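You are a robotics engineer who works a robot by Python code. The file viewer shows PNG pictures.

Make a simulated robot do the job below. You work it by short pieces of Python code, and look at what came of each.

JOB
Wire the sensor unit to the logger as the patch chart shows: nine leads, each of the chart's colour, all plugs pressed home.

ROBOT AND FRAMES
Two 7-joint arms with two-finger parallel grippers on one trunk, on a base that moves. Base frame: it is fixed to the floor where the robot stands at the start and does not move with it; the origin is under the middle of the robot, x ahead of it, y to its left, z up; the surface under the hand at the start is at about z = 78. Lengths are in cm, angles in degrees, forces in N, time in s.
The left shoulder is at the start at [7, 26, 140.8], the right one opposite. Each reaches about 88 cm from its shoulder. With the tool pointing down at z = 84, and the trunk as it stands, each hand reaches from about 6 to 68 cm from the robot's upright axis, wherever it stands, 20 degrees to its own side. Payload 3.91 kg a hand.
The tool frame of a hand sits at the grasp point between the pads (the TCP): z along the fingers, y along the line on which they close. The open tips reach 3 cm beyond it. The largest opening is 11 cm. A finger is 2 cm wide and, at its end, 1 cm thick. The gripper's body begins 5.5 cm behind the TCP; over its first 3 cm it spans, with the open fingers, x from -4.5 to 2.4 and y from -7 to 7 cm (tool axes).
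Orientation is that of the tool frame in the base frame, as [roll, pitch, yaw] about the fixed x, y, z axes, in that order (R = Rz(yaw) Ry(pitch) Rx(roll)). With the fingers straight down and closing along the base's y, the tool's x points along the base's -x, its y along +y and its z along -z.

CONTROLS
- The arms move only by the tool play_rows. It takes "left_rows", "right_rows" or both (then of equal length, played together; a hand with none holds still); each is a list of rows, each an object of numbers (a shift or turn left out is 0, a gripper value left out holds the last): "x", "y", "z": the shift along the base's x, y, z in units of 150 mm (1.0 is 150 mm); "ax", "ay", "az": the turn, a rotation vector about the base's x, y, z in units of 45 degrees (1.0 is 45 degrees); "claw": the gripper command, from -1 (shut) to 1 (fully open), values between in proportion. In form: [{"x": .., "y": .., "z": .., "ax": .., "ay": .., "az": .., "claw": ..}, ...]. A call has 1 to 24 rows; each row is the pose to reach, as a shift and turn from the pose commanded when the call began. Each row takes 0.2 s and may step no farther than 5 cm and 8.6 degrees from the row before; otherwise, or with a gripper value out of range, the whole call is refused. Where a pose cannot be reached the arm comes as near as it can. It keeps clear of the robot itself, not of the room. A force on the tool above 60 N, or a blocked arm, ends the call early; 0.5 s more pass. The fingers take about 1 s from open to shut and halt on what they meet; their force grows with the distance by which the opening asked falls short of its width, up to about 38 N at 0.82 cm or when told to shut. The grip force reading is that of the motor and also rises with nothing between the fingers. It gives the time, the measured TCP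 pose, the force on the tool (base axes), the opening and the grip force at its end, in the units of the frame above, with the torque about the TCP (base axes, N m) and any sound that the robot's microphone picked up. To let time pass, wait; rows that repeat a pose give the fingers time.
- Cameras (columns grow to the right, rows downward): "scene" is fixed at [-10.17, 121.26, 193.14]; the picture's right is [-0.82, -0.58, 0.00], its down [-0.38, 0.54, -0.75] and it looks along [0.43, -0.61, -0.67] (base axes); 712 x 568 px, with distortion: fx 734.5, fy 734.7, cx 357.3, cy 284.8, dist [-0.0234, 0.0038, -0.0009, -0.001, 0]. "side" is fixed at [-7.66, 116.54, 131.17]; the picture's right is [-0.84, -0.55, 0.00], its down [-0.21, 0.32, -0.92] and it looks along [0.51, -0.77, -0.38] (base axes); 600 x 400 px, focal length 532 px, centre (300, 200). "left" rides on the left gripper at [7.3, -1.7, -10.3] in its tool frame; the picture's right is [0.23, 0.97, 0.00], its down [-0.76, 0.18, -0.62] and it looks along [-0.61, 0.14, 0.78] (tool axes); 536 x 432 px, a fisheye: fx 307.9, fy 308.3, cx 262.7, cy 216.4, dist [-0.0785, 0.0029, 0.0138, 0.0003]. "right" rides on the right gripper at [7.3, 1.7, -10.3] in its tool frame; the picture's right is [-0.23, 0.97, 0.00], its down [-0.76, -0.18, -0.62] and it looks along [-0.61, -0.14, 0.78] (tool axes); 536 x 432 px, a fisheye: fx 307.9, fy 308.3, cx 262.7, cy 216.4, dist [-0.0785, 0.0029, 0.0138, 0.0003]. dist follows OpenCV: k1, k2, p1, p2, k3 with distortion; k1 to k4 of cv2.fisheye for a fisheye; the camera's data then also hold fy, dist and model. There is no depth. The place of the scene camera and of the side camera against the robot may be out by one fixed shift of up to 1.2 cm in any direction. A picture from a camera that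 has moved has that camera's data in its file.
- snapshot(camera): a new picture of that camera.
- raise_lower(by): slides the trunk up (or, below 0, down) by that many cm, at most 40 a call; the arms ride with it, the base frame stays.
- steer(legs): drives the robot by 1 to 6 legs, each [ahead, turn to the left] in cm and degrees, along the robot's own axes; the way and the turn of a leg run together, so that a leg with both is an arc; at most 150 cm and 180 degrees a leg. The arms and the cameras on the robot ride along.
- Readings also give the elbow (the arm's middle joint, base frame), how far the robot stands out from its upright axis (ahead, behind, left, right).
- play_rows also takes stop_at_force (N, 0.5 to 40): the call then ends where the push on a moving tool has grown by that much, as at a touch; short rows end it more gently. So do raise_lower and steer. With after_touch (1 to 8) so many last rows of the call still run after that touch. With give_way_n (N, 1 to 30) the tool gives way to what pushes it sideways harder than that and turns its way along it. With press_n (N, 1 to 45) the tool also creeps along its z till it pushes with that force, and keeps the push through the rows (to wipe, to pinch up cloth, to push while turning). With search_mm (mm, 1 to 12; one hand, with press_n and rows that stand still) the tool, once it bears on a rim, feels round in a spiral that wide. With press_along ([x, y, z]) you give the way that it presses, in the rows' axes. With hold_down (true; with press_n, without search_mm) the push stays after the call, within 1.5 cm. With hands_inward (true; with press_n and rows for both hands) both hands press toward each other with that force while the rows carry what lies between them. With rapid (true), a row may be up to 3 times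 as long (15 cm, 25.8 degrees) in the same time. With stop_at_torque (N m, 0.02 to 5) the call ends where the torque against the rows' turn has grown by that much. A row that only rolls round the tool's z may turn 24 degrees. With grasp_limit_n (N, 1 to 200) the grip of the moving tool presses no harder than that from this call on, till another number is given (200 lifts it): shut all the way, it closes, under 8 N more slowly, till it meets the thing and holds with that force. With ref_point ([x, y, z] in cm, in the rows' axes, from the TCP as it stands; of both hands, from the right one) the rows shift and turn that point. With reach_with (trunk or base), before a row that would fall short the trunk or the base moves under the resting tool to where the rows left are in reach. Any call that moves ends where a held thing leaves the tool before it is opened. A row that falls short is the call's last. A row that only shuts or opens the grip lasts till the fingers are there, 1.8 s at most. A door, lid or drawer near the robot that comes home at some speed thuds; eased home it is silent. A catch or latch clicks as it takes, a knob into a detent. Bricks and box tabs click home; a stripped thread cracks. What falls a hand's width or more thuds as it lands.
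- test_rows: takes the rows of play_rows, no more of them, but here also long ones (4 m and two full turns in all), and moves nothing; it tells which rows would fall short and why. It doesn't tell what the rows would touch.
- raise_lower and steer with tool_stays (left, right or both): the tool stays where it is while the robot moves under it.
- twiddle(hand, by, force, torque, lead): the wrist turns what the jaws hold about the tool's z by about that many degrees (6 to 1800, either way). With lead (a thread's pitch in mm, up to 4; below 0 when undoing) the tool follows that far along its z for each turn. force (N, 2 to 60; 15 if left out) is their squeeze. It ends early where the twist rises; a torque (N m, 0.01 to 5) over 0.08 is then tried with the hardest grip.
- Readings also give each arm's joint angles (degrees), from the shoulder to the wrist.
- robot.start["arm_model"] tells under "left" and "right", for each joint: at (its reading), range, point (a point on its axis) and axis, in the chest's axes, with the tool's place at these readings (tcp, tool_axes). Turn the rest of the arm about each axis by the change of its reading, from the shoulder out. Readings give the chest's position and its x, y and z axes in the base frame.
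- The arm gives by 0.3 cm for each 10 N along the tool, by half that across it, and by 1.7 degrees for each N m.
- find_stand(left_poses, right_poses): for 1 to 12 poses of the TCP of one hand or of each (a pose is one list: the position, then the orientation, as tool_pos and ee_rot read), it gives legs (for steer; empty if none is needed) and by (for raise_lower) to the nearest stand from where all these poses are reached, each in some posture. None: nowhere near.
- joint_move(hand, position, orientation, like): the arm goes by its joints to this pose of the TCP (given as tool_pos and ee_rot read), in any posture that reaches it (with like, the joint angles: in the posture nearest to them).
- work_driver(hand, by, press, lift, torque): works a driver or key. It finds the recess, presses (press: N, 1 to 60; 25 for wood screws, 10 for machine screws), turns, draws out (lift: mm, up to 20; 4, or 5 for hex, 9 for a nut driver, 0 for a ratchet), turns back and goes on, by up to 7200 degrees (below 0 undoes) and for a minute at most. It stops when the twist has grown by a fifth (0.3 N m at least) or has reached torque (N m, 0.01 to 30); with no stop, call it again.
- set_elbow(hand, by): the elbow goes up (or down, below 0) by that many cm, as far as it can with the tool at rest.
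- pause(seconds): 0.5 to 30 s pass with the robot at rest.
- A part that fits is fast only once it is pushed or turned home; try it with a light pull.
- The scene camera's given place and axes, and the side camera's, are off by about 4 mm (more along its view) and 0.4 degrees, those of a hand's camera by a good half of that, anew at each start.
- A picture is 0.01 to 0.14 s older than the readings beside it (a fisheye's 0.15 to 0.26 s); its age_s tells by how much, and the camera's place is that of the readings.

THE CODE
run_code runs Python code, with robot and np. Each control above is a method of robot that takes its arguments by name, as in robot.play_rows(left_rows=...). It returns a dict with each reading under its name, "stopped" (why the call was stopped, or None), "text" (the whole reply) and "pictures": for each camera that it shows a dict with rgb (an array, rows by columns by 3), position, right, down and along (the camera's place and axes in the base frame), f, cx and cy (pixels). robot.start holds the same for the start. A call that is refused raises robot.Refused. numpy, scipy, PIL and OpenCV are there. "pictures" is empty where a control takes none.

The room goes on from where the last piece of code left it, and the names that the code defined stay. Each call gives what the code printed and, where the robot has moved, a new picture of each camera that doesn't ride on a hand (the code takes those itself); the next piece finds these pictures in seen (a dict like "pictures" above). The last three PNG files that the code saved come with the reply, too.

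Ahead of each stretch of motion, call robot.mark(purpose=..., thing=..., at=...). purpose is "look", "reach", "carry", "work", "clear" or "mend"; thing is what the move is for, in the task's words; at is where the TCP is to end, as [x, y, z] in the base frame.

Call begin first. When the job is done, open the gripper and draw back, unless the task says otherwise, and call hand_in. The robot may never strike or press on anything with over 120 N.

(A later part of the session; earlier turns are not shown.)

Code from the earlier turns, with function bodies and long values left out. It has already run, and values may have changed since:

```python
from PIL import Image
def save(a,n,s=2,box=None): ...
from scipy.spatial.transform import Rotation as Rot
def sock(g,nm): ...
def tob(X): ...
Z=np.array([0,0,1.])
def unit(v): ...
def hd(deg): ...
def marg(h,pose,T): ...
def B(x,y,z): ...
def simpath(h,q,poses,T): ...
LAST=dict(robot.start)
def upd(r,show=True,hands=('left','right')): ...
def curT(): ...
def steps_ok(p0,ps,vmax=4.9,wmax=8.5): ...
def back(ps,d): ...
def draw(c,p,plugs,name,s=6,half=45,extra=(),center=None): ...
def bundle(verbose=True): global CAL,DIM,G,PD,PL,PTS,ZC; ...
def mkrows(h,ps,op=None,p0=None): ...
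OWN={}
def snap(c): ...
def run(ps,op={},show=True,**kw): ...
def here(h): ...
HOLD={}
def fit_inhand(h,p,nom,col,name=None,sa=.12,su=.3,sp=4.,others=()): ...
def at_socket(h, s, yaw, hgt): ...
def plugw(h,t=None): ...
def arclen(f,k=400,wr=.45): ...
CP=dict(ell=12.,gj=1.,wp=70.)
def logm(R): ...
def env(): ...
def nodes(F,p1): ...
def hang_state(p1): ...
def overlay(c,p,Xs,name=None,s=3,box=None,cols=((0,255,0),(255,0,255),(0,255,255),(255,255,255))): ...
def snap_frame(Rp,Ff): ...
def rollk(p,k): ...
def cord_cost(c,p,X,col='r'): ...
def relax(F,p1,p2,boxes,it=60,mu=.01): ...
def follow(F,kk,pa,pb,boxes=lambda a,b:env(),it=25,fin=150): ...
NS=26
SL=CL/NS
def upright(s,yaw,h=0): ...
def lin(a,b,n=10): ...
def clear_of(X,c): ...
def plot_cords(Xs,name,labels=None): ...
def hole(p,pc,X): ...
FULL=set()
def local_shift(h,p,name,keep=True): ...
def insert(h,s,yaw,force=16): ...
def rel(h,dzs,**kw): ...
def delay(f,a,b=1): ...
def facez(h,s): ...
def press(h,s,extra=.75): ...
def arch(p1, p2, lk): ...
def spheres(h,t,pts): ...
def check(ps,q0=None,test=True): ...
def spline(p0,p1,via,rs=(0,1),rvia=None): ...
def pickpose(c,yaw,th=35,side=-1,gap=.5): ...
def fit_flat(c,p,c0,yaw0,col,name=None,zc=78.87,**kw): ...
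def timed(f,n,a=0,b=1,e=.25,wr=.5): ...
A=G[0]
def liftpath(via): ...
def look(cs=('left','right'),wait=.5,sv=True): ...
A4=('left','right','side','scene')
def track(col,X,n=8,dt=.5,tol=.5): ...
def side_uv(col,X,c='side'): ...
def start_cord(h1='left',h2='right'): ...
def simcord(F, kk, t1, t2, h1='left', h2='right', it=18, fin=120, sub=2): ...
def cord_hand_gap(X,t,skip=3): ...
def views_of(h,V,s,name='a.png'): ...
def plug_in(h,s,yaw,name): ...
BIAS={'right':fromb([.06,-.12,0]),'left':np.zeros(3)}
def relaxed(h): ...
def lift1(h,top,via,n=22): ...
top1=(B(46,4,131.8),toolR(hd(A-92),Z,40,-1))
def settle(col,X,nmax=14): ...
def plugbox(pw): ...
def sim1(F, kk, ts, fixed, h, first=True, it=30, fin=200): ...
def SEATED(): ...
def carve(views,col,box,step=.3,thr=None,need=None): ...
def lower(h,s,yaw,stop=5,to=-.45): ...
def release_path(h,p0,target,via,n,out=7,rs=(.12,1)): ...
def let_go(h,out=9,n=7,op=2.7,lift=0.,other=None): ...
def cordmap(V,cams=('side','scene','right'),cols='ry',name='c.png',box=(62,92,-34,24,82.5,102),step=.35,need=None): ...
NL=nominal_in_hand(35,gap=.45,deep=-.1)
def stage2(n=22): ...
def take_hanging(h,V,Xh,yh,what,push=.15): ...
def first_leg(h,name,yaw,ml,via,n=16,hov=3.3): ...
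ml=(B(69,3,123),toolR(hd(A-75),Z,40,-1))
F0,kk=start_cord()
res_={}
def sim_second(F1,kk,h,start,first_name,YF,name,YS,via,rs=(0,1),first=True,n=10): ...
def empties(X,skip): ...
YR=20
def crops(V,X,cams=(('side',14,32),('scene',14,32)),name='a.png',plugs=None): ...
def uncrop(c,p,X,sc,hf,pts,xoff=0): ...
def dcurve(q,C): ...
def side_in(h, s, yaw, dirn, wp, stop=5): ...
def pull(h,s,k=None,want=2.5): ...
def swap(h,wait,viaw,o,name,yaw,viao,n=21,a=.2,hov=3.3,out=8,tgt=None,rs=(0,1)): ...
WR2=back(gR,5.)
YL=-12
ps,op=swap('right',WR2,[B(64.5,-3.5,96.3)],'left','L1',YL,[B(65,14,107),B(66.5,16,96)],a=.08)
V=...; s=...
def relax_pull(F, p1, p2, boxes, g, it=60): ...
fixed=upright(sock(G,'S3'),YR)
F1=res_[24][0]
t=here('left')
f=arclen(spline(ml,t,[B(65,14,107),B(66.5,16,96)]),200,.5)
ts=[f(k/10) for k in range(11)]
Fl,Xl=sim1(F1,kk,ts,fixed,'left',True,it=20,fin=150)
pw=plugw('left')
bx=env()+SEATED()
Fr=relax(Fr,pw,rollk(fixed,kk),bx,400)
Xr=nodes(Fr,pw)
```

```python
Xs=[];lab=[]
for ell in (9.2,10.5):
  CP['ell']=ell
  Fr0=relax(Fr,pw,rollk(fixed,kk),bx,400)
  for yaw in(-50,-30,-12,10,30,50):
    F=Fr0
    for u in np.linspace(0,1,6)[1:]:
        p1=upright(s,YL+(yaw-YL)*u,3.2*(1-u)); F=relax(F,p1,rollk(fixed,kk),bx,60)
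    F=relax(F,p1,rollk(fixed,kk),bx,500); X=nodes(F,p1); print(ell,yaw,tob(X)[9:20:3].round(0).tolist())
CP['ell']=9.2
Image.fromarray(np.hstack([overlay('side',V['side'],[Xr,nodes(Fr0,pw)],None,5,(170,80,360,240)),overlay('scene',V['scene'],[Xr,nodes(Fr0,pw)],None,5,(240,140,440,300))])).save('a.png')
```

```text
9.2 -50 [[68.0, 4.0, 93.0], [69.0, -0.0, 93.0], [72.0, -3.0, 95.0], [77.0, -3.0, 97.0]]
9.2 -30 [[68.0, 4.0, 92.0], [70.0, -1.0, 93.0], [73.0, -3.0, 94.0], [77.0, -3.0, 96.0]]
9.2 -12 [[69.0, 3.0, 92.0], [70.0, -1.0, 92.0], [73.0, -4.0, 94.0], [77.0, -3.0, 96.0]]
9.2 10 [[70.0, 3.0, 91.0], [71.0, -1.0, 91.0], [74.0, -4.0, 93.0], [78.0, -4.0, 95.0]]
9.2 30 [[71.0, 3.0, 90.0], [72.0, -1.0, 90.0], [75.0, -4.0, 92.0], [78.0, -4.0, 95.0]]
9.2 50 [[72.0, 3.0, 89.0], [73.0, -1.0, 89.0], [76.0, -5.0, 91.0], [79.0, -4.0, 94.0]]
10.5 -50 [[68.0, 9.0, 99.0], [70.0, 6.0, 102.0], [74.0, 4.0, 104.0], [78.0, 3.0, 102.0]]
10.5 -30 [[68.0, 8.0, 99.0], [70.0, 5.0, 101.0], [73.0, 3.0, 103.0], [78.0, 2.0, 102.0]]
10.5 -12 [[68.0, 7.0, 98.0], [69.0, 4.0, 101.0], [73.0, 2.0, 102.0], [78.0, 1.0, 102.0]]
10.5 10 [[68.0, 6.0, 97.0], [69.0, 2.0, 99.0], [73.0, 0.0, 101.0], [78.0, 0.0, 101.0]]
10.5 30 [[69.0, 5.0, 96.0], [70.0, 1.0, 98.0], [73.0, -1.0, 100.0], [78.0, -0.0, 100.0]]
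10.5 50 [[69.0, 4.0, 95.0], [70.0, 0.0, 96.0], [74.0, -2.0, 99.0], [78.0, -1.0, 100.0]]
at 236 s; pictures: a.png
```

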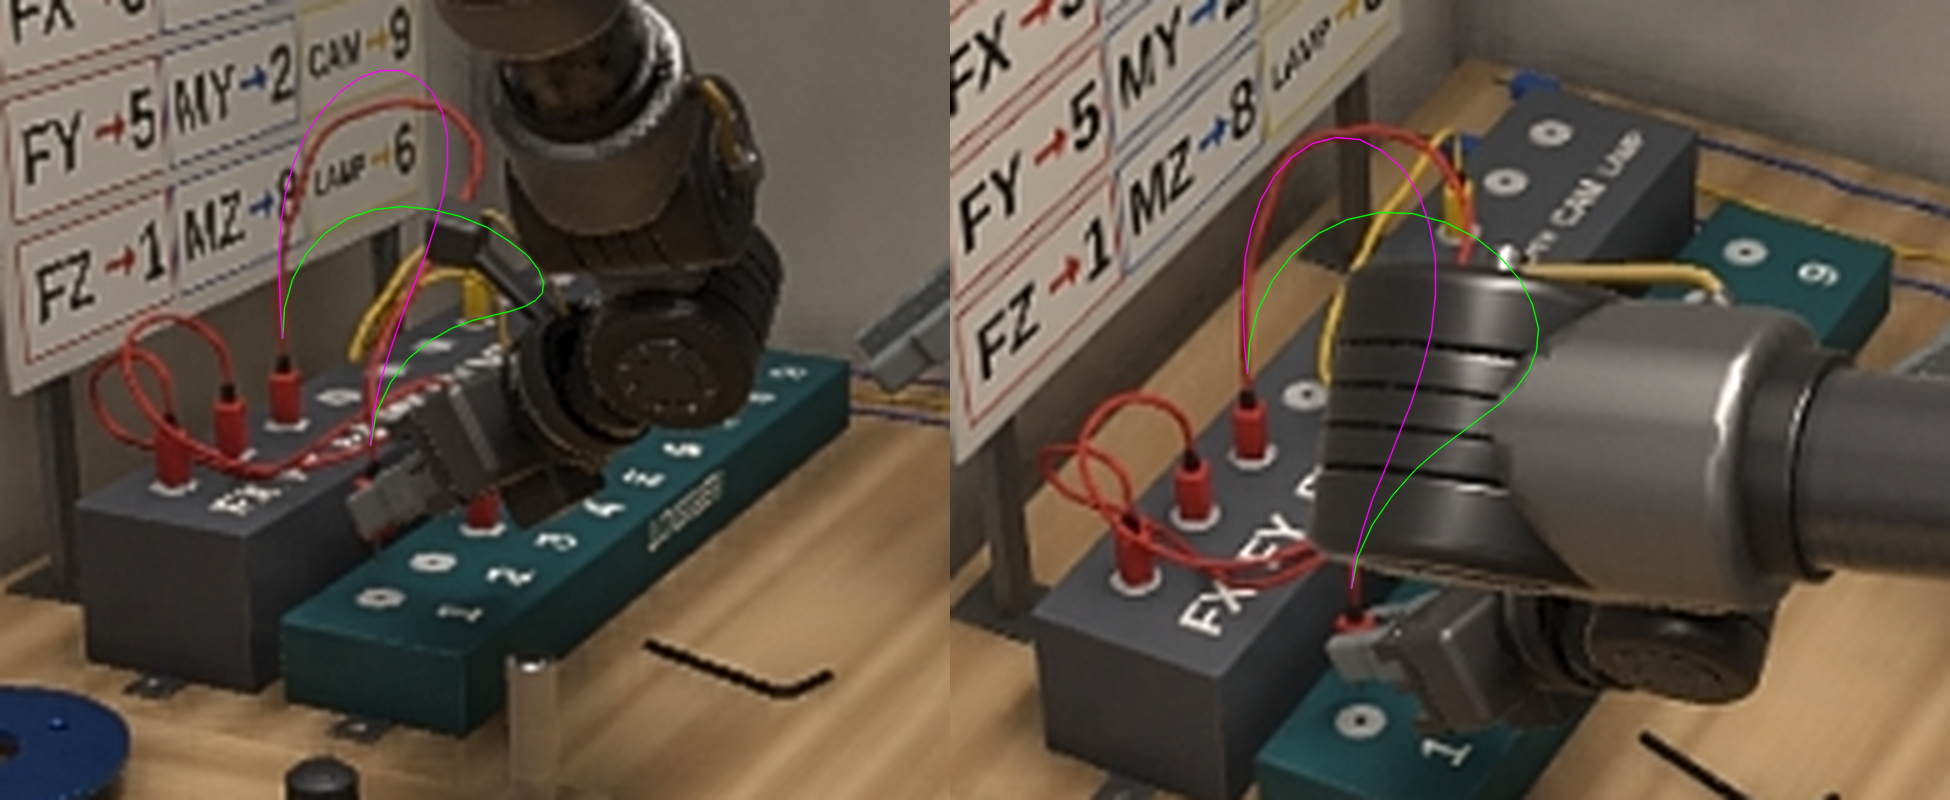

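```python
V=look(A4,wait=2.)
CP['ell']=10.1; Fr0=relax(Fr,pw,rollk(fixed,kk),bx,600); X0=nodes(Fr0,pw)
Image.fromarray(np.hstack([overlay('side',V['side'],[X0],None,5,(170,80,360,240)),overlay('scene',V['scene'],[X0],None,5,(240,140,440,300))])).save('a.png')
for tilt,dy,dz in((15,0,0),(25,0,0),(35,0,0),(15,5,1),(25,5,1),(0,8,0),(0,14,0),(20,10,2)):
    F=Fr0
    for u in (.33,.66,1,1,.66,.33,0):
        Q=Rot.from_rotvec(-hd(A+20)*np.radians(tilt*u)).as_matrix(); p1=(pw[0]+u*(hd(A+90)*dy+Z*dz),Q@pw[1]); F=relax(F,p1,rollk(fixed,kk),bx,80)
    F=relax(F,pw,rollk(fixed,kk),bx,400); X=nodes(F,pw); print(tilt,dy,tob(X)[9:20:3].round(0).tolist())
```

```text
15 0 [[74.0, 18.0, 103.0], [78.0, 18.0, 104.0], [82.0, 15.0, 104.0], [84.0, 11.0, 101.0]]
25 0 [[74.0, 18.0, 103.0], [78.0, 18.0, 104.0], [82.0, 15.0, 104.0], [84.0, 11.0, 101.0]]
35 0 [[74.0, 18.0, 103.0], [78.0, 18.0, 104.0], [82.0, 15.0, 104.0], [84.0, 11.0, 101.0]]
15 5 [[74.0, 18.0, 103.0], [78.0, 18.0, 104.0], [82.0, 15.0, 104.0], [84.0, 11.0, 101.0]]
25 5 [[74.0, 18.0, 103.0], [78.0, 18.0, 104.0], [82.0, 15.0, 104.0], [84.0, 11.0, 101.0]]
0 8 [[69.0, 6.0, 100.0], [70.0, 2.0, 102.0], [74.0, 0.0, 103.0], [79.0, 0.0, 102.0]]
0 14 [[69.0, 6.0, 100.0], [70.0, 2.0, 102.0], [74.0, 0.0, 103.0], [79.0, 0.0, 102.0]]
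20 10 [[74.0, 18.0, 103.0], [78.0, 18.0, 104.0], [82.0, 15.0, 104.0], [84.0, 11.0, 101.0]]
at 238 s; pictures: scene, side, l.png, r.png, a.png
```

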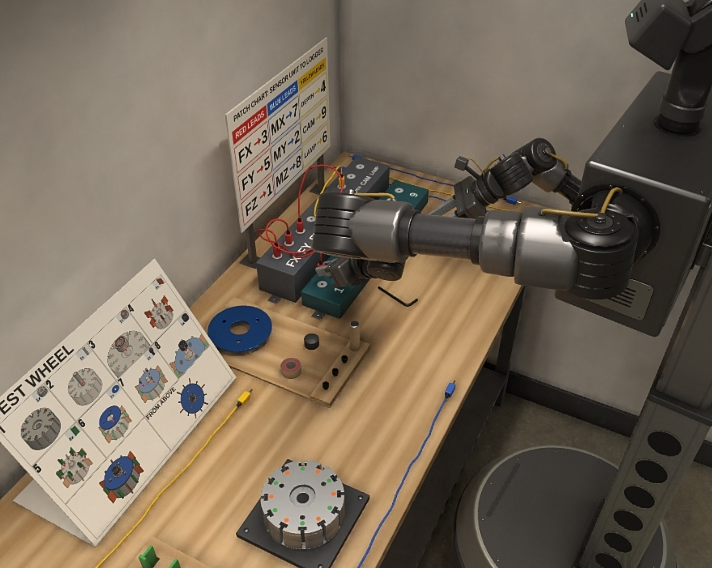

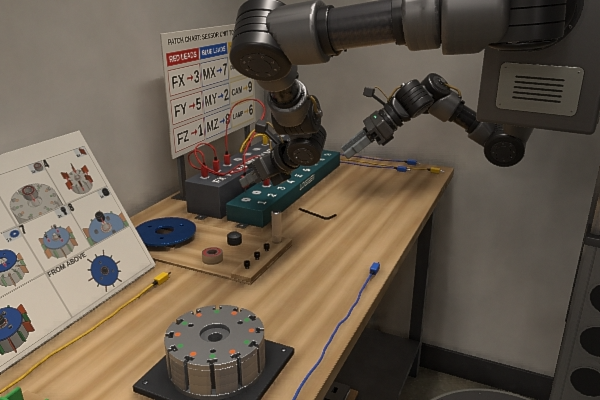

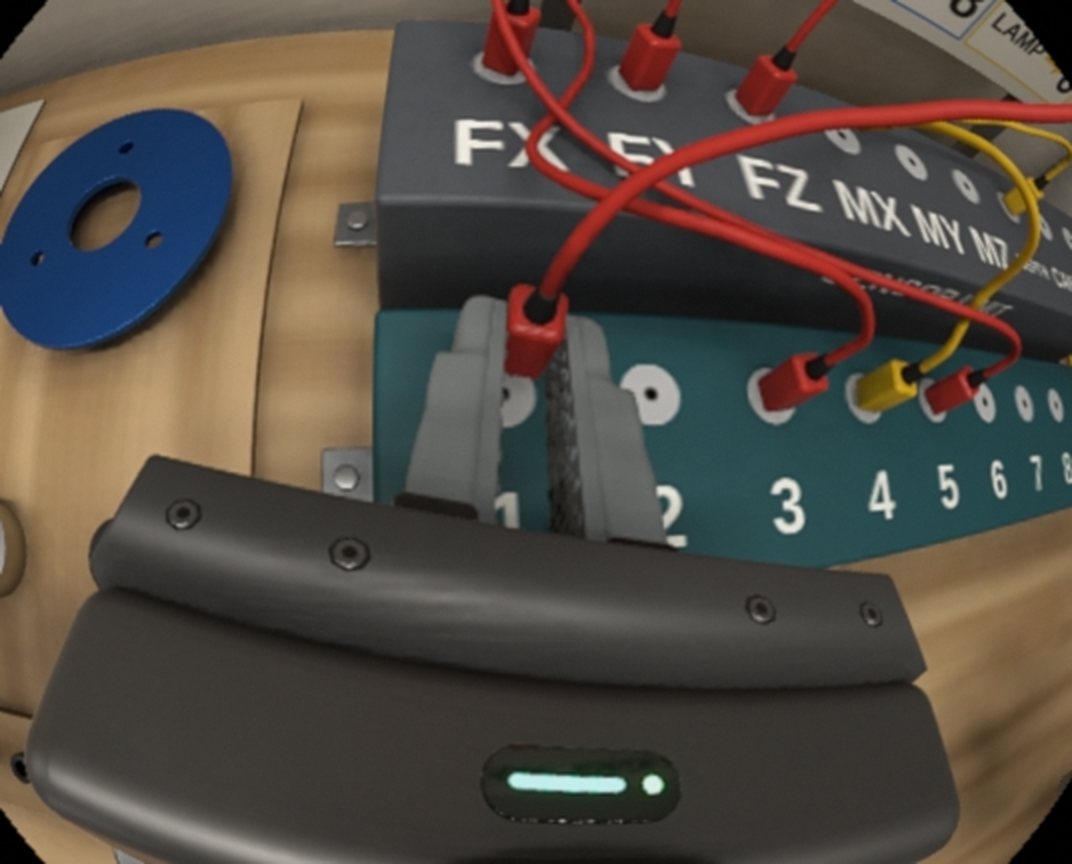

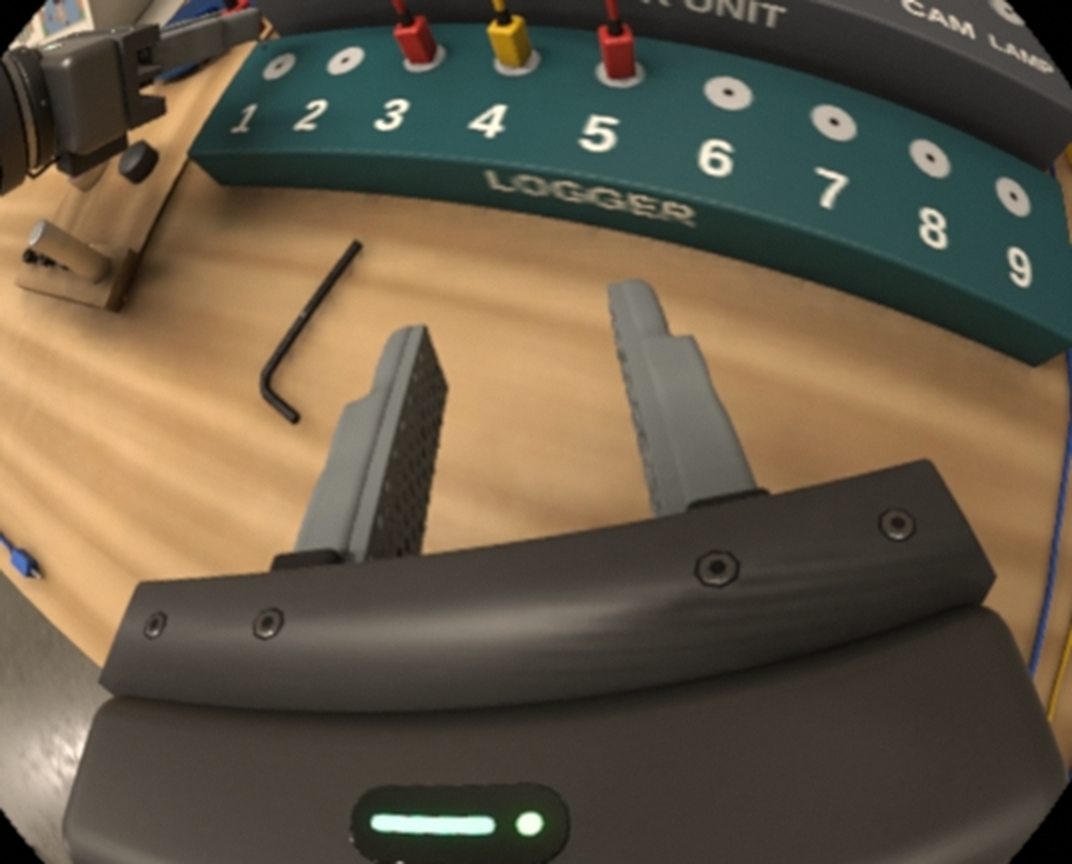

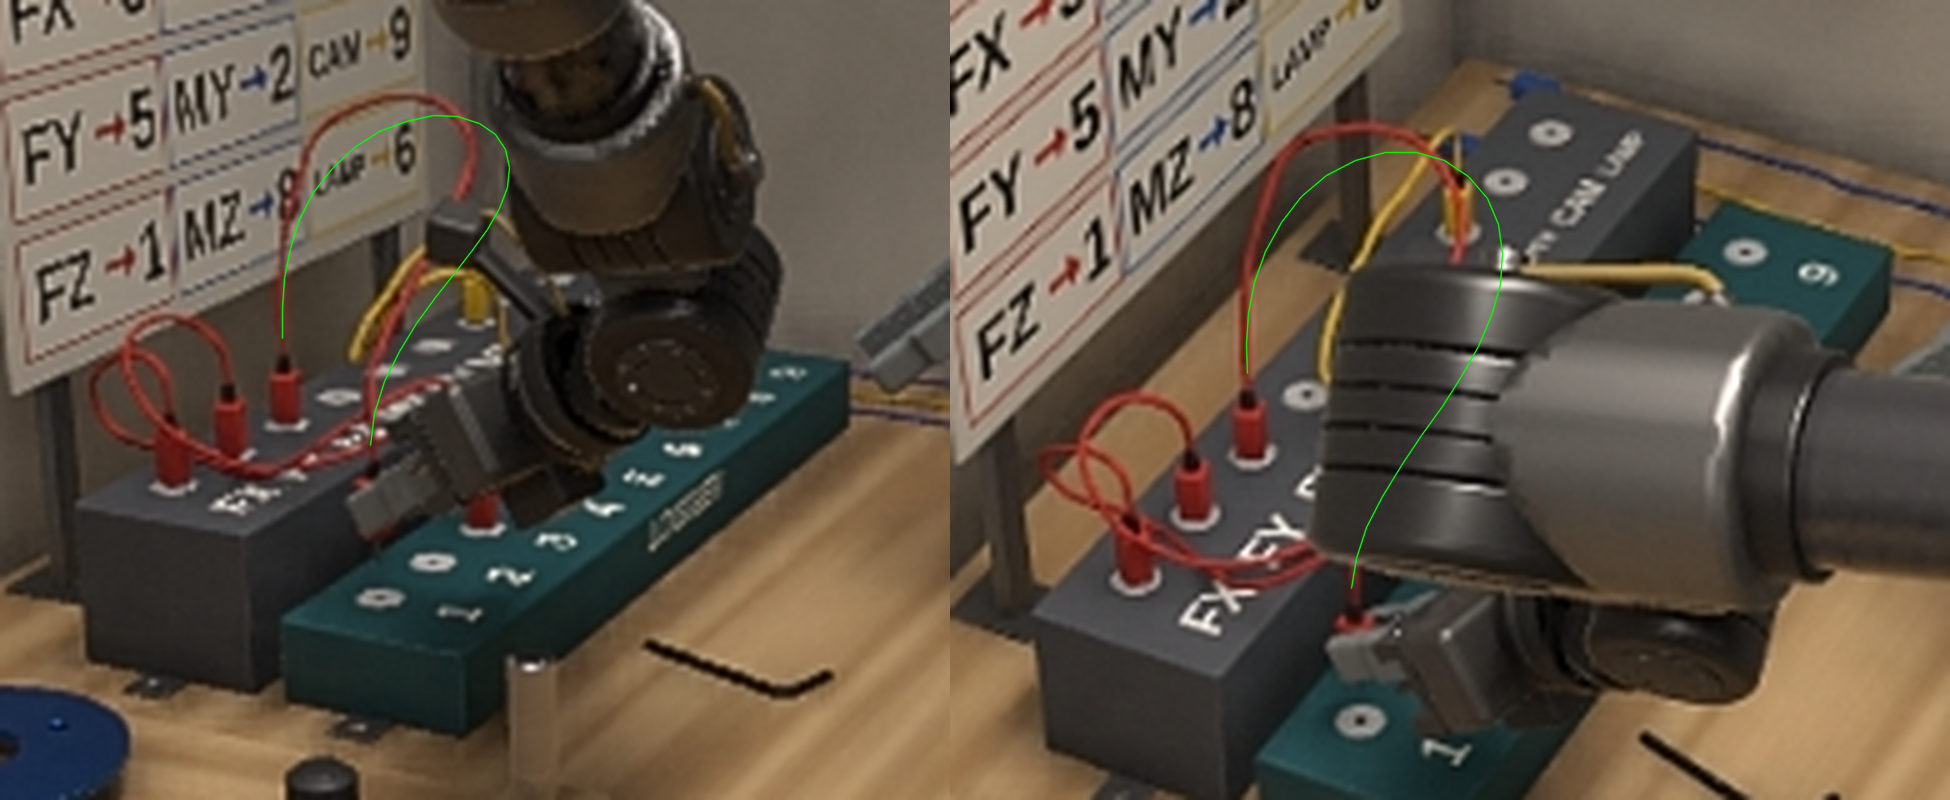

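```python
CP['ell']=9.8
HOLD['left']=fit_inhand('left',V['left'],NL,'r',sp=.5,sa=.2,su=.1)
s=local_shift('left',V['left'],'L1')+BIAS['left']; print(facez('left',s))
robot.mark(purpose='work',thing='red lead plug in logger socket 1',at=at_socket('left',s,YL,0)[0].tolist())
ok=plug_in('left',s,YL,'L1')
```

```text
inhand left da,du,pitch [ 0.12 -0.16  0.39] res px [ 0.2 -0.   0.4  0.7 -0.4  0.2  0.1  0.3] [-1, -1, -1, 1, 1, 1, 1, 1]
local L1 [ 0.07  0.01 -0.05] [('L1', [-0.3, 0.1]), ('L2', [1.3, -0.2]), ('L6', [0.3, -0.2]), ('L7', [0.2, -0.2]), ('L8', [0.1, -0.2]), ('S5', [0.3, 0.2]), ('S6', [0.2, 0.1])]
[0.06 0.1  3.14]
lower: face [ 0.08 -0.21  1.27] F [0.1, 0.7, 0.6] heard None | stopped in row 6 (left hand): the force on the tool changed by as much as was asked; the commanded pose now lies on the row's line, as far along as the tool got
ON THE RIM
at 240 s; pictures: scene, side
```

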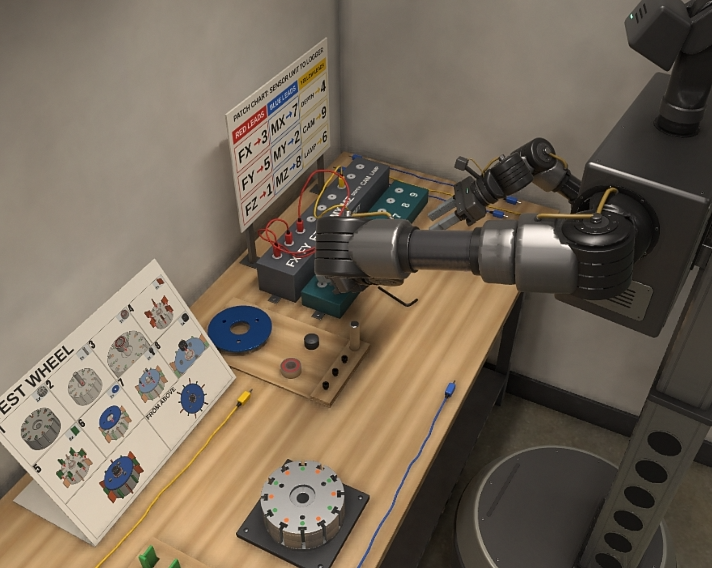

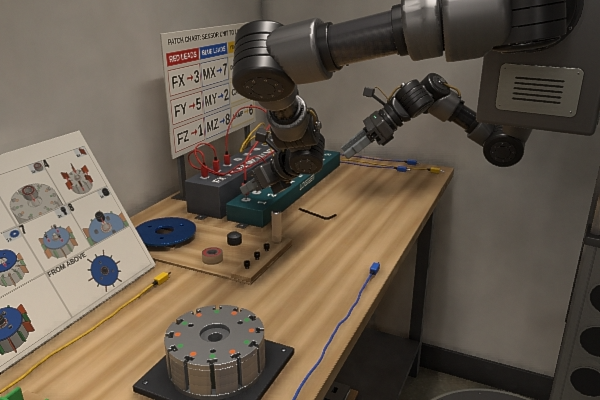

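```python
V=look(A4)
s2=local_shift('left',V['left'],'L1',keep=False); print(tob(s2),tob(s),facez('left',s2),facez('left',s),LAST['left_contact_force'],LAST['left_joint angles'])
views_of('left',V,s2)
Image.fromarray(np.hstack([draw('right',V['right'],[plugw('left')],None,16,28,[s],center=s),draw('side',V['side'],[plugw('left')],None,28,16,[s],center=s)])).save('b.png')
```

```text
local L1 [ 0.06 -0.03  0.03] [('L2', [-0.0, 0.1]), ('L6', [-0.0, -0.0]), ('L7', [-0.0, -0.0]), ('S4', [-0.3, -0.1]), ('S6', [-0.2, -0.1])]
[70.85 15.12 82.56] [70.86 15.16 82.48] [ 0.13 -0.15  1.2 ] [ 0.11 -0.19  1.28] [-0.9, 1.4, -0.5] [79.6, 17.4, -127.5, 92.6, -13.5, -59.5, -45.0]
at 240 s; pictures: scene, side, r.png, a.png, b.png
```

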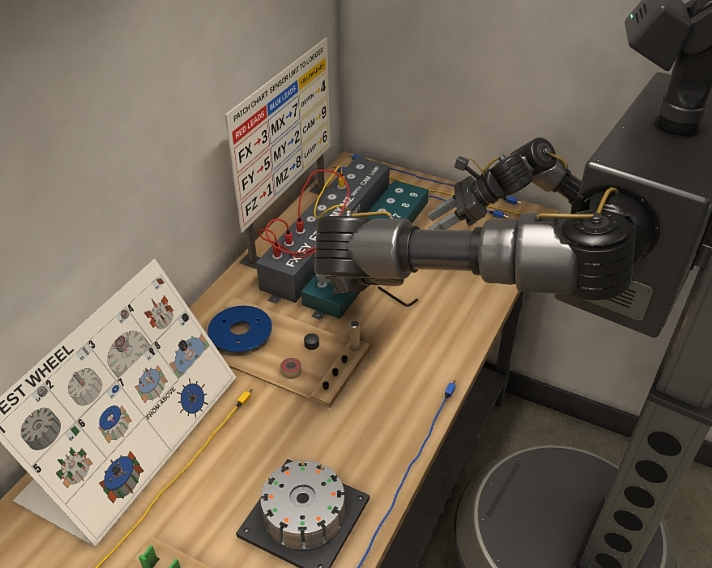

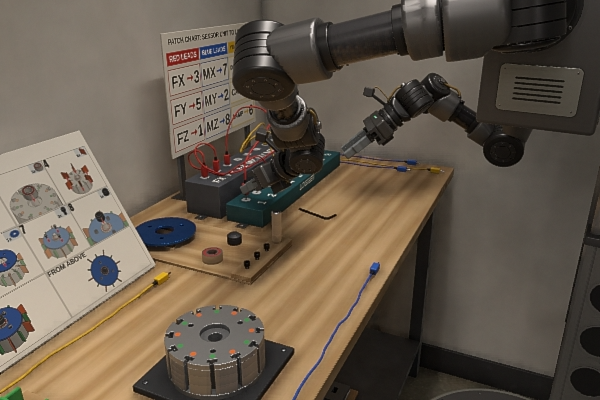

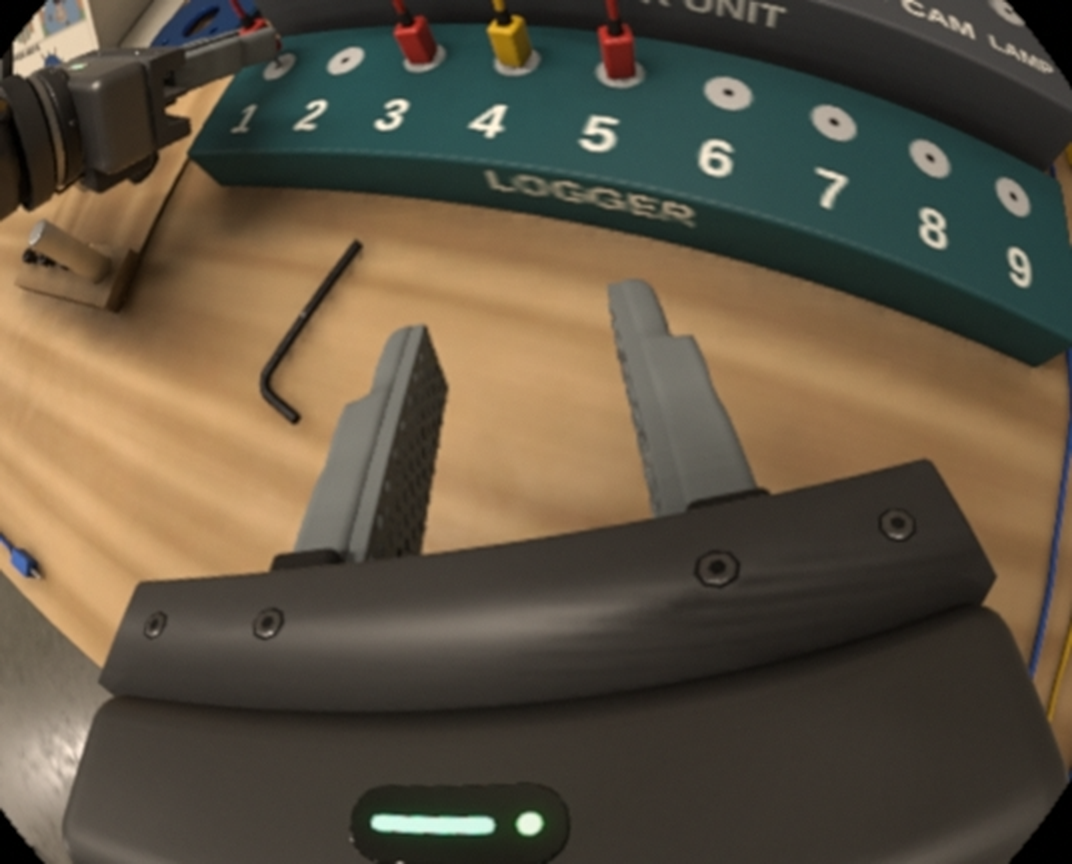

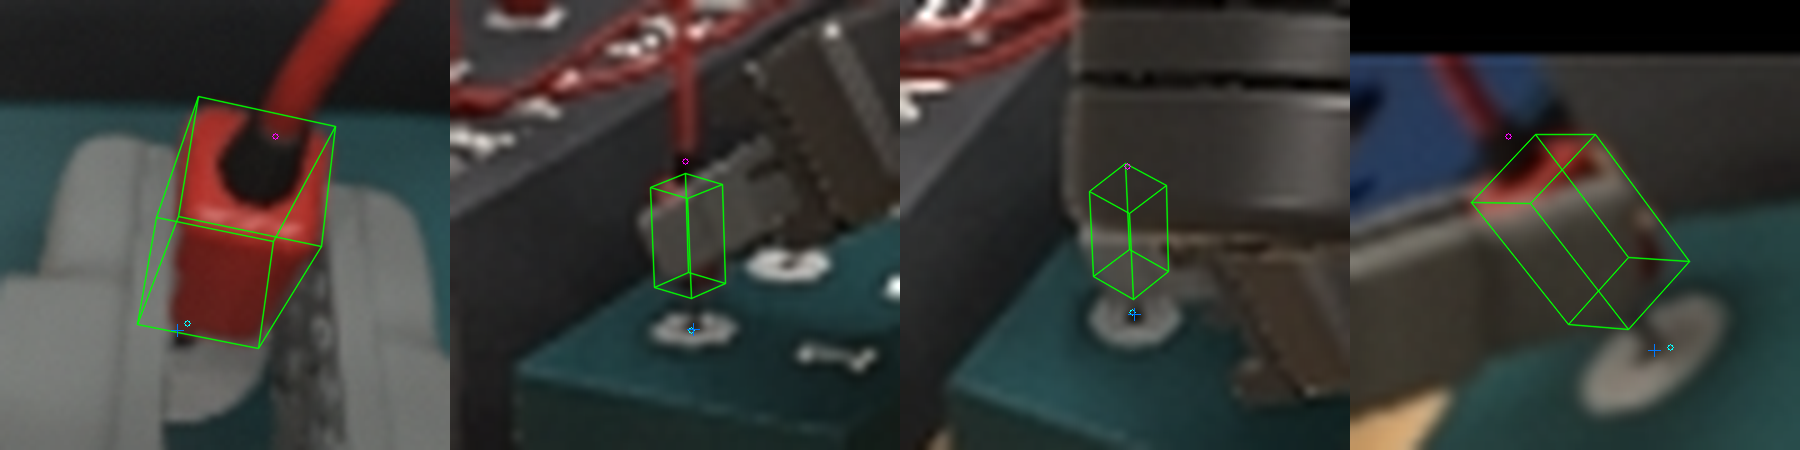

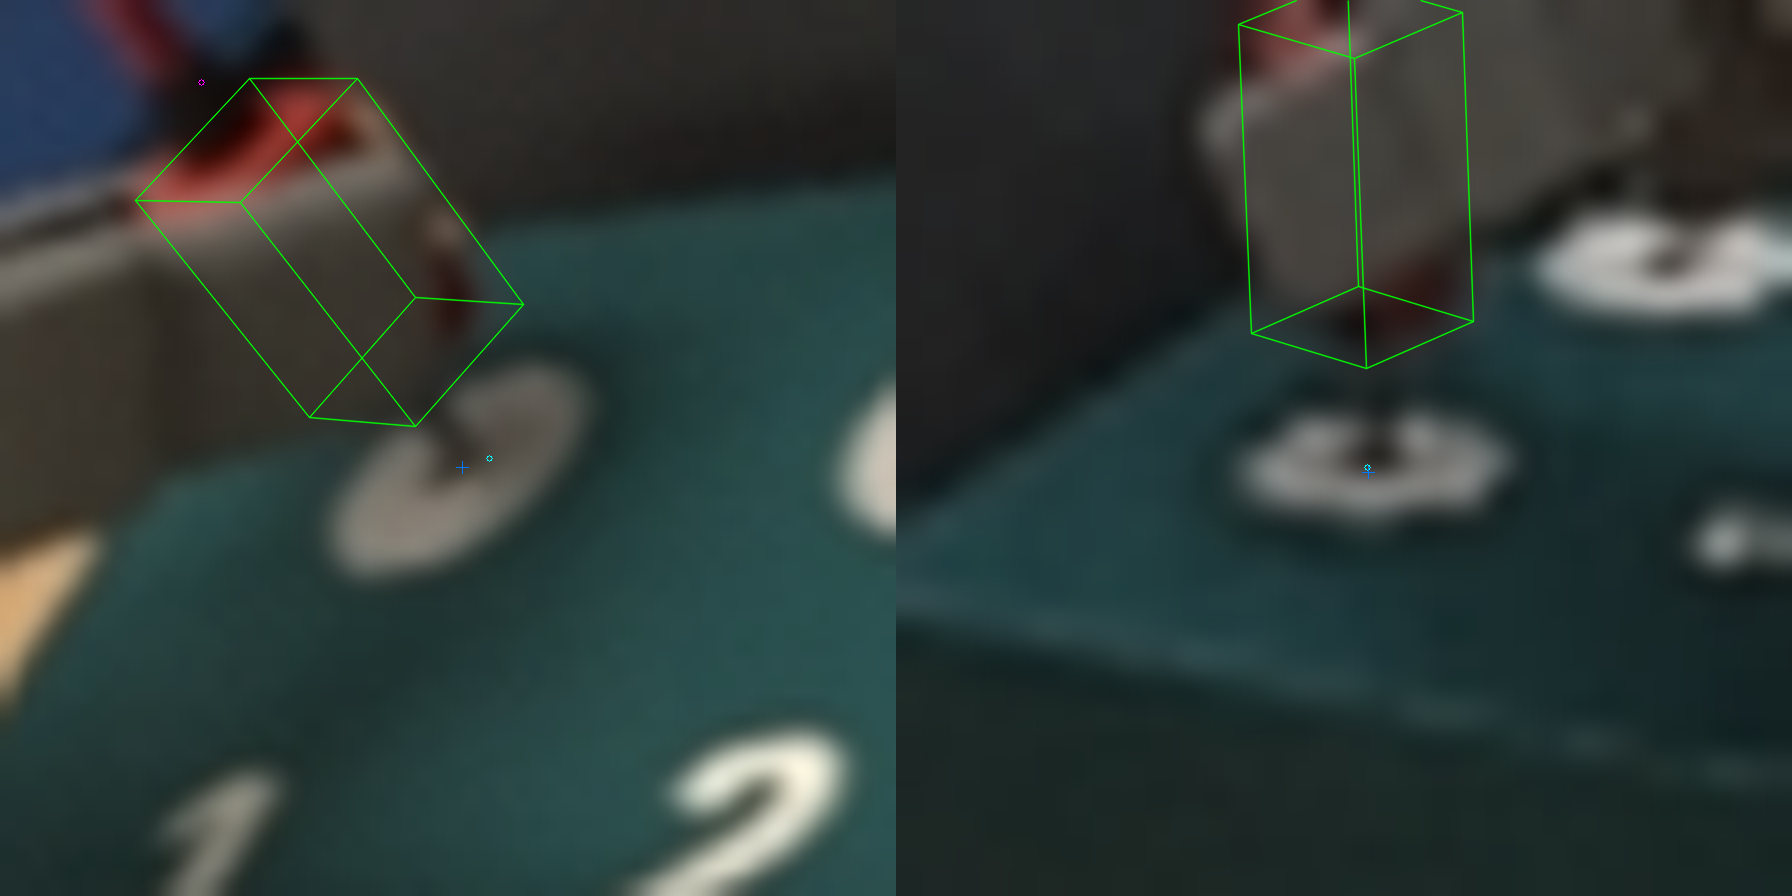

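```python
s=(s+s2)/2; s[2]=s2[2]-.04
robot.mark(purpose='work',thing='red lead plug in logger socket 1',at=at_socket('left',s,YL,0)[0].tolist())
def slide_in(h,s,yaw,name,extra=np.zeros(3)):
    z0=facez(h,s)[2]; t=s+extra
    ps=[at_socket(h,t,yaw,z) for z in (z0+.12,z0+.1,z0-.2,.5,.05,-.45)]
    r=run({h:ps},show=False,stop_at_force=5); f=facez(h,s); print('lower: face',f,'F',r[h+'_contact_force'],'heard',r.get('heard'),'|',r['stopped'])
    if f[2]>.85: print('ON THE RIM'); return False
    heard=r.get('heard'); r=press(h,s,.95); heard=heard or r.get('heard')
    if not heard: print('NO SNAP'); return False
    z0=facez(h,s)[2]; r=pull(h,s); ok=r[h+'_contact_force'][2]<-1.5 and facez(h,s)[2]-z0<.2
    if ok: FULL.add(name)
    print('held' if ok else 'CHECK PULL'); return ok
ok=slide_in('left',s,YL,'L1',hd(A+90)*.04)
```

```text
lower: face [-0.04  0.07  0.96] F [2.0, -1.1, -0.8] heard None | stopped in row 5 (left hand): the force on the tool changed by as much as was asked; the commanded pose now lies on the row's line, as far along as the tool got
ON THE RIM
at 242 s; pictures: scene, side
```

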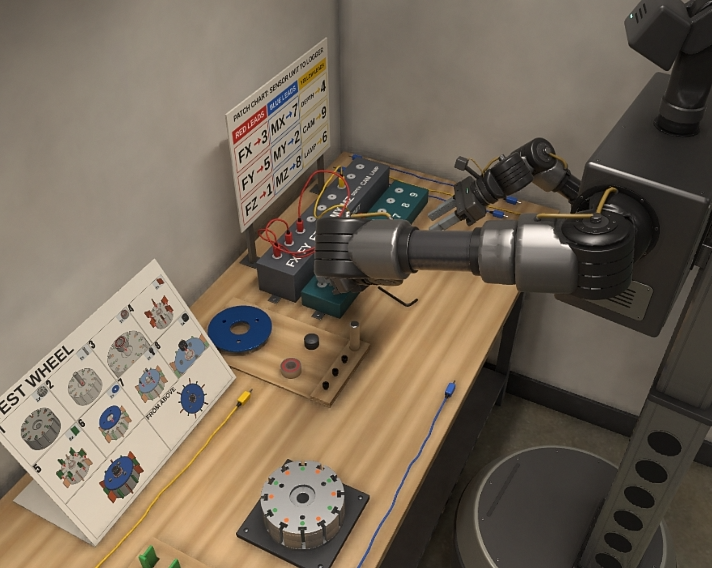

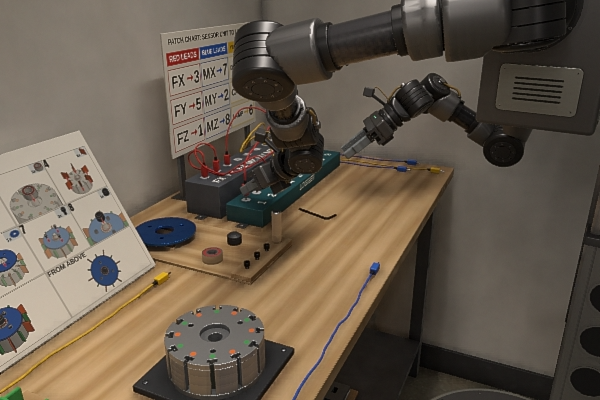

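```python
def finish(h,s,name,ease_xy=True):
    F=np.array(LAST[h+'_contact_force']); dxy=F[:2]/45. if ease_xy else np.zeros(2); d=facez(h,s)[2]+.95
    rows=[{'x':float(dxy[0]/15),'y':float(dxy[1]/15),'z':float(-d*k/15)} for k in(.25,.5,.72,.9,1)]
    r=upd(robot.play_rows(**{h+'_rows':rows},stop_at_force=24),False); OWN.clear(); print('press: face',facez(h,s),'F',r[h+'_contact_force'],'heard',r.get('heard'),'|',r['stopped'])
    if not r.get('heard'): print('NO SNAP'); return False
    z0=facez(h,s)[2]; r=pull(h,s); ok=r[h+'_contact_force'][2]<-1.5 and facez(h,s)[2]-z0<.2
    if ok: FULL.add(name)
    print('held' if ok else 'CHECK PULL'); return ok
ok=finish('left',s,'L1')
```

```text
press: face [-0.11 -0.03 -0.11] F [0.9, -1.7, 16.7] heard snap | None
pull: face [-0.06  0.14 -0.14] F [1.48, -3.93, -2.43] [2.2, -3.8, -2.6] heard None
held
at 244 s; pictures: scene, side
```

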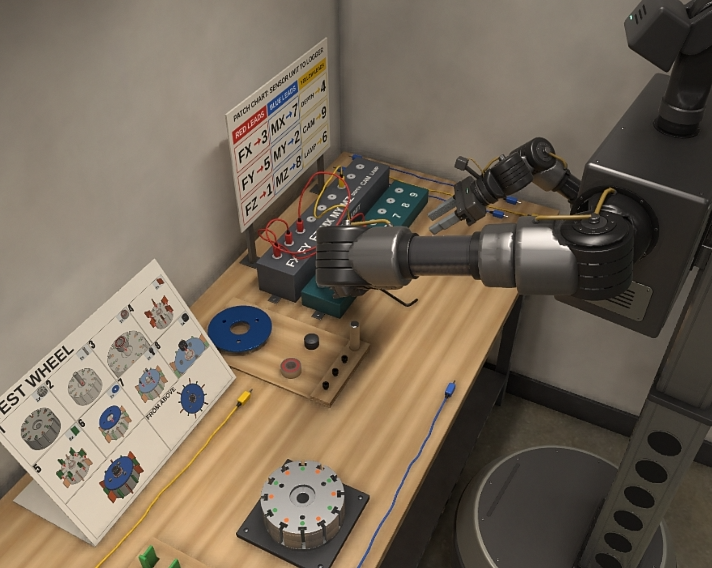

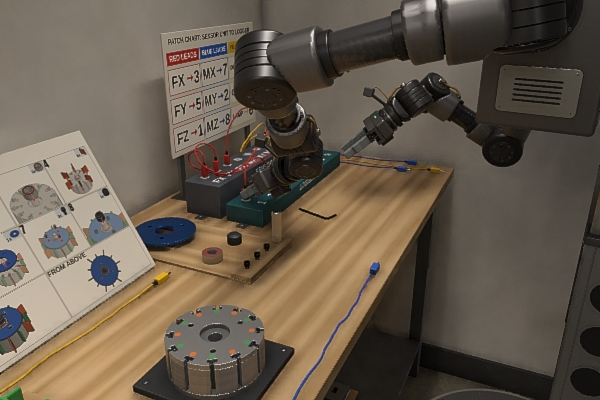

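```python
V={c:snap(c) for c in('scene','side')}
c0=PTS['b1a']; print(tob(c0))
cb,yb=fit_flat('scene',V['scene'],c0,A-90,'b','a.png',zc=78.8)
cb2,yb2=fit_flat('side',V['side'],c0,A-90,'b','b.png',zc=78.8)
```

```text
[34.4  27.62 78.9 ]
flat [34.44 27.68 78.8 ] yawB -88.6 res 0.28
flat [34.52 28.57 78.8 ] yawB -92.7 res 2.35
at 244 s; pictures: a.png, b.png
```

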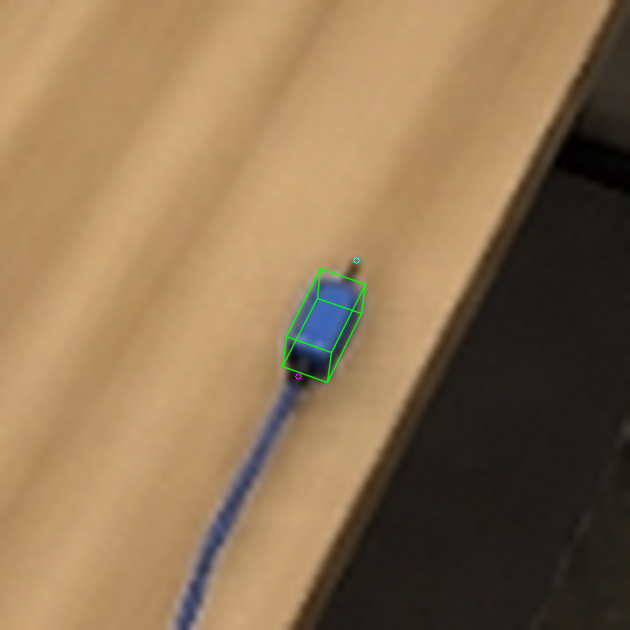

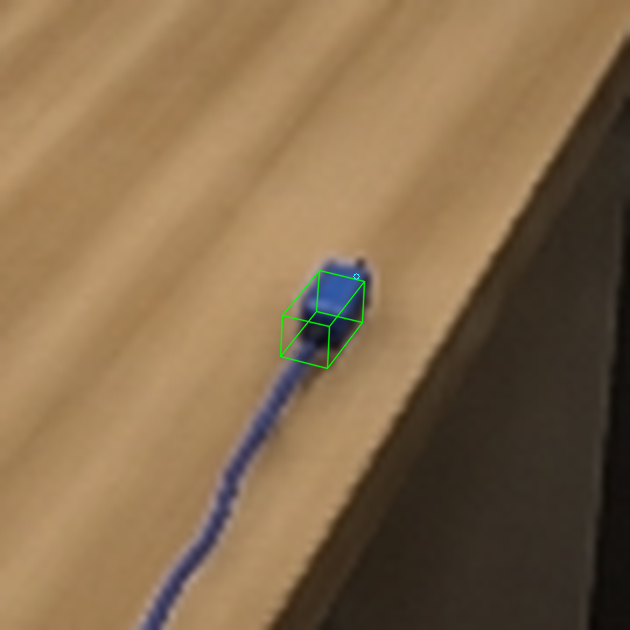

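```python
cc,yw=cb,yb
g=pickpose(cc,yw,gap=.45); pre=back(g,6)
psl,opl,t=let_go('left',9,6,lift=1.5)
print(check({'left':psl})); q1=dict(check.q)
ps2=timed(spline(t,pre,[B(50,24,98),B(38.5,31,92)]),16,e=.22)
o=simpath('left',q1['left'],ps2,curT()); print(np.array([np.r_[x[0],x[1],x[2][3]] for x in o]).round(0)[::3]); print(steps_ok(t,ps2), marg('left',g,curT()), marg('left',pre,curT()))
print(robot.test_rows(left_rows=mkrows('left',[t,ps2[4],ps2[8],ps2[12],pre,g]))['text'][:400])
```

```text
sim left 9 q [  74.   28. -108.  114.  -36.  -73.  -42.] err 0.0 marg 21 elb [ 49.  47. 117.] wall 56 chart 20 low 89
arm gap 16.9 at row 8
test: every row is in reach steps True
True
[[  73.   28. -106.  114.  -38.  -74.  -41.    0.   48.   47.  116.]
 [  91.   17. -117.  126.  -81.  -56.   38.    0.   52.   40.  127.]
 [  95.   27. -112.  140.  -78.  -40.   63.    0.   50.   47.  129.]
 [ 109.   36. -147.  144.  -29.  -38.   54.    0.   47.   53.  135.]
 [  93.   58. -147.  138.  -14.  -26.   45.    0.   39.   64.  126.]
 [  84.   62. -147.  133.   -6.  -18.   44.    0.   36.   66.  123.]]
False 17.92171979901599 -1
every row is in reach
at 244 s; pictures: scene, side
```

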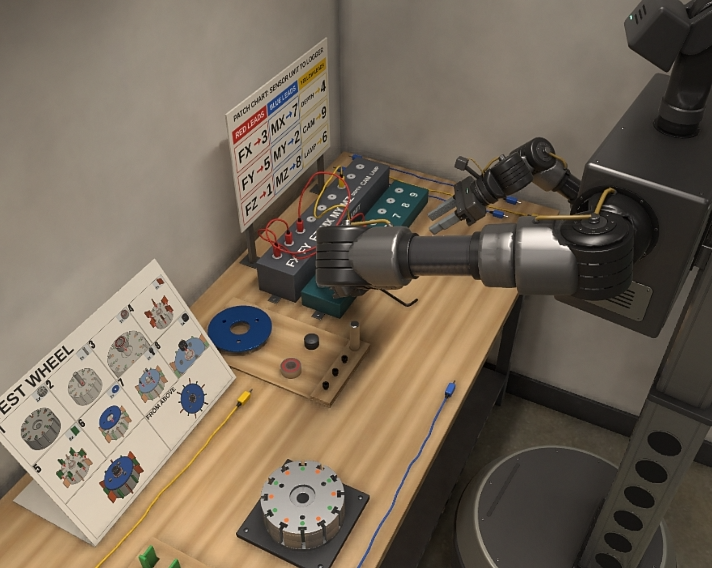

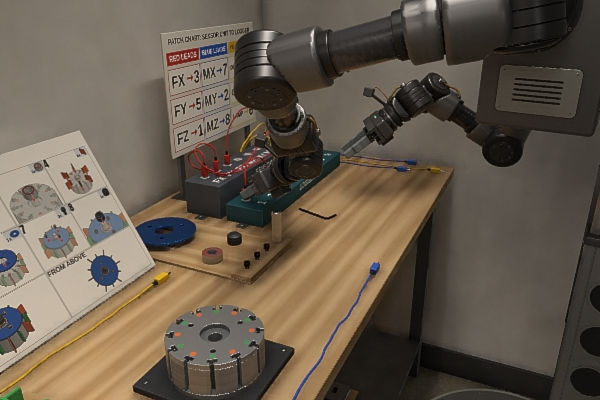

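```python
pre=back(g,5)
def simrep(h,q,ps,T=None,k=3):
    o=simpath(h,np.array(q,float),ps,T or curT()); print(np.array([np.r_[x[0],x[1],x[2][3]] for x in o]).round(0)[::-1][::k][::-1]); return o[-1][0]
ps2=timed(spline(t,pre,[B(52,18,94),B(41,26,90)]),19,e=.22)
q=simrep('left',q1['left'],ps2); print(steps_ok(t,ps2),[round(marg('left',p,curT())) for p in ps2])
q=simrep('left',q,[g])
f=arclen(spline(g,top1,[B(38,22,92),B(43,11,112)]),200,.15); ps3=[f(k/12) for k in range(1,13)]
q=simrep('left',q,ps3,k=2); print([round(marg('left',p,curT())) for p in ps3])
print(robot.test_rows(left_rows=mkrows('left',[t]+ps2[2::2]+[pre,g]+ps3))['text'][:400])
```

```text
[[  74.   28. -107.  114.  -37.  -74.  -41.    0.   48.   47.  117.]
 [  18.    2.  -14.  119.  -83.  -92.  -73.    0.   28.   35.   92.]
 [   4.  -23.    7.  131.  -57. -105. -110.    0.   18.   21.   93.]
 [  -3.  -23.    7.  137.  -22. -113. -122.    0.   14.   21.   92.]
 [  15.   34.  -60.  140.   84. -115. -119.    0.   26.   53.   96.]
 [  -9.   25.  -34.  141.   84. -115. -123.    3.   13.   50.   92.]
 [ -14.   21.  -27.  141.   84. -115. -123.    4.    9.   49.   92.]]
False [31, 30, 27, 24, 20, 15, 11, 7, 8, 7, 6, 5, 5, 6, 8, 9, 8, -1, -1]
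[[ -15.    9.  -19.  130.   84. -115. -139.    3.    7.   41.   90.]]
[[   0.   22.  -45.  142.   84. -115. -105.    3.   17.   48.   92.]
 [  20.   22.  -63.  144.   84. -115.  -84.    4.   29.   46.   94.]
 [  37.   18.  -74.  144.   84. -115.  -66.    7.   38.   42.   99.]
 [  52.   12.  -79.  144.   84. -115.  -53.    9.   44.   37.  105.]
 [  65.    7.  -78.  144.   84. -115.  -42.   11.   48.   33.  112.]
 [  75.    3.  -75.  144.   84. -115.  -35.   14.   50.   31.  118.]]
[-1, 9, 6, 4, 4, 4, 6, 9, 12, 17, 23, 30]
every row is in reach
at 244 s; pictures: scene, side
```

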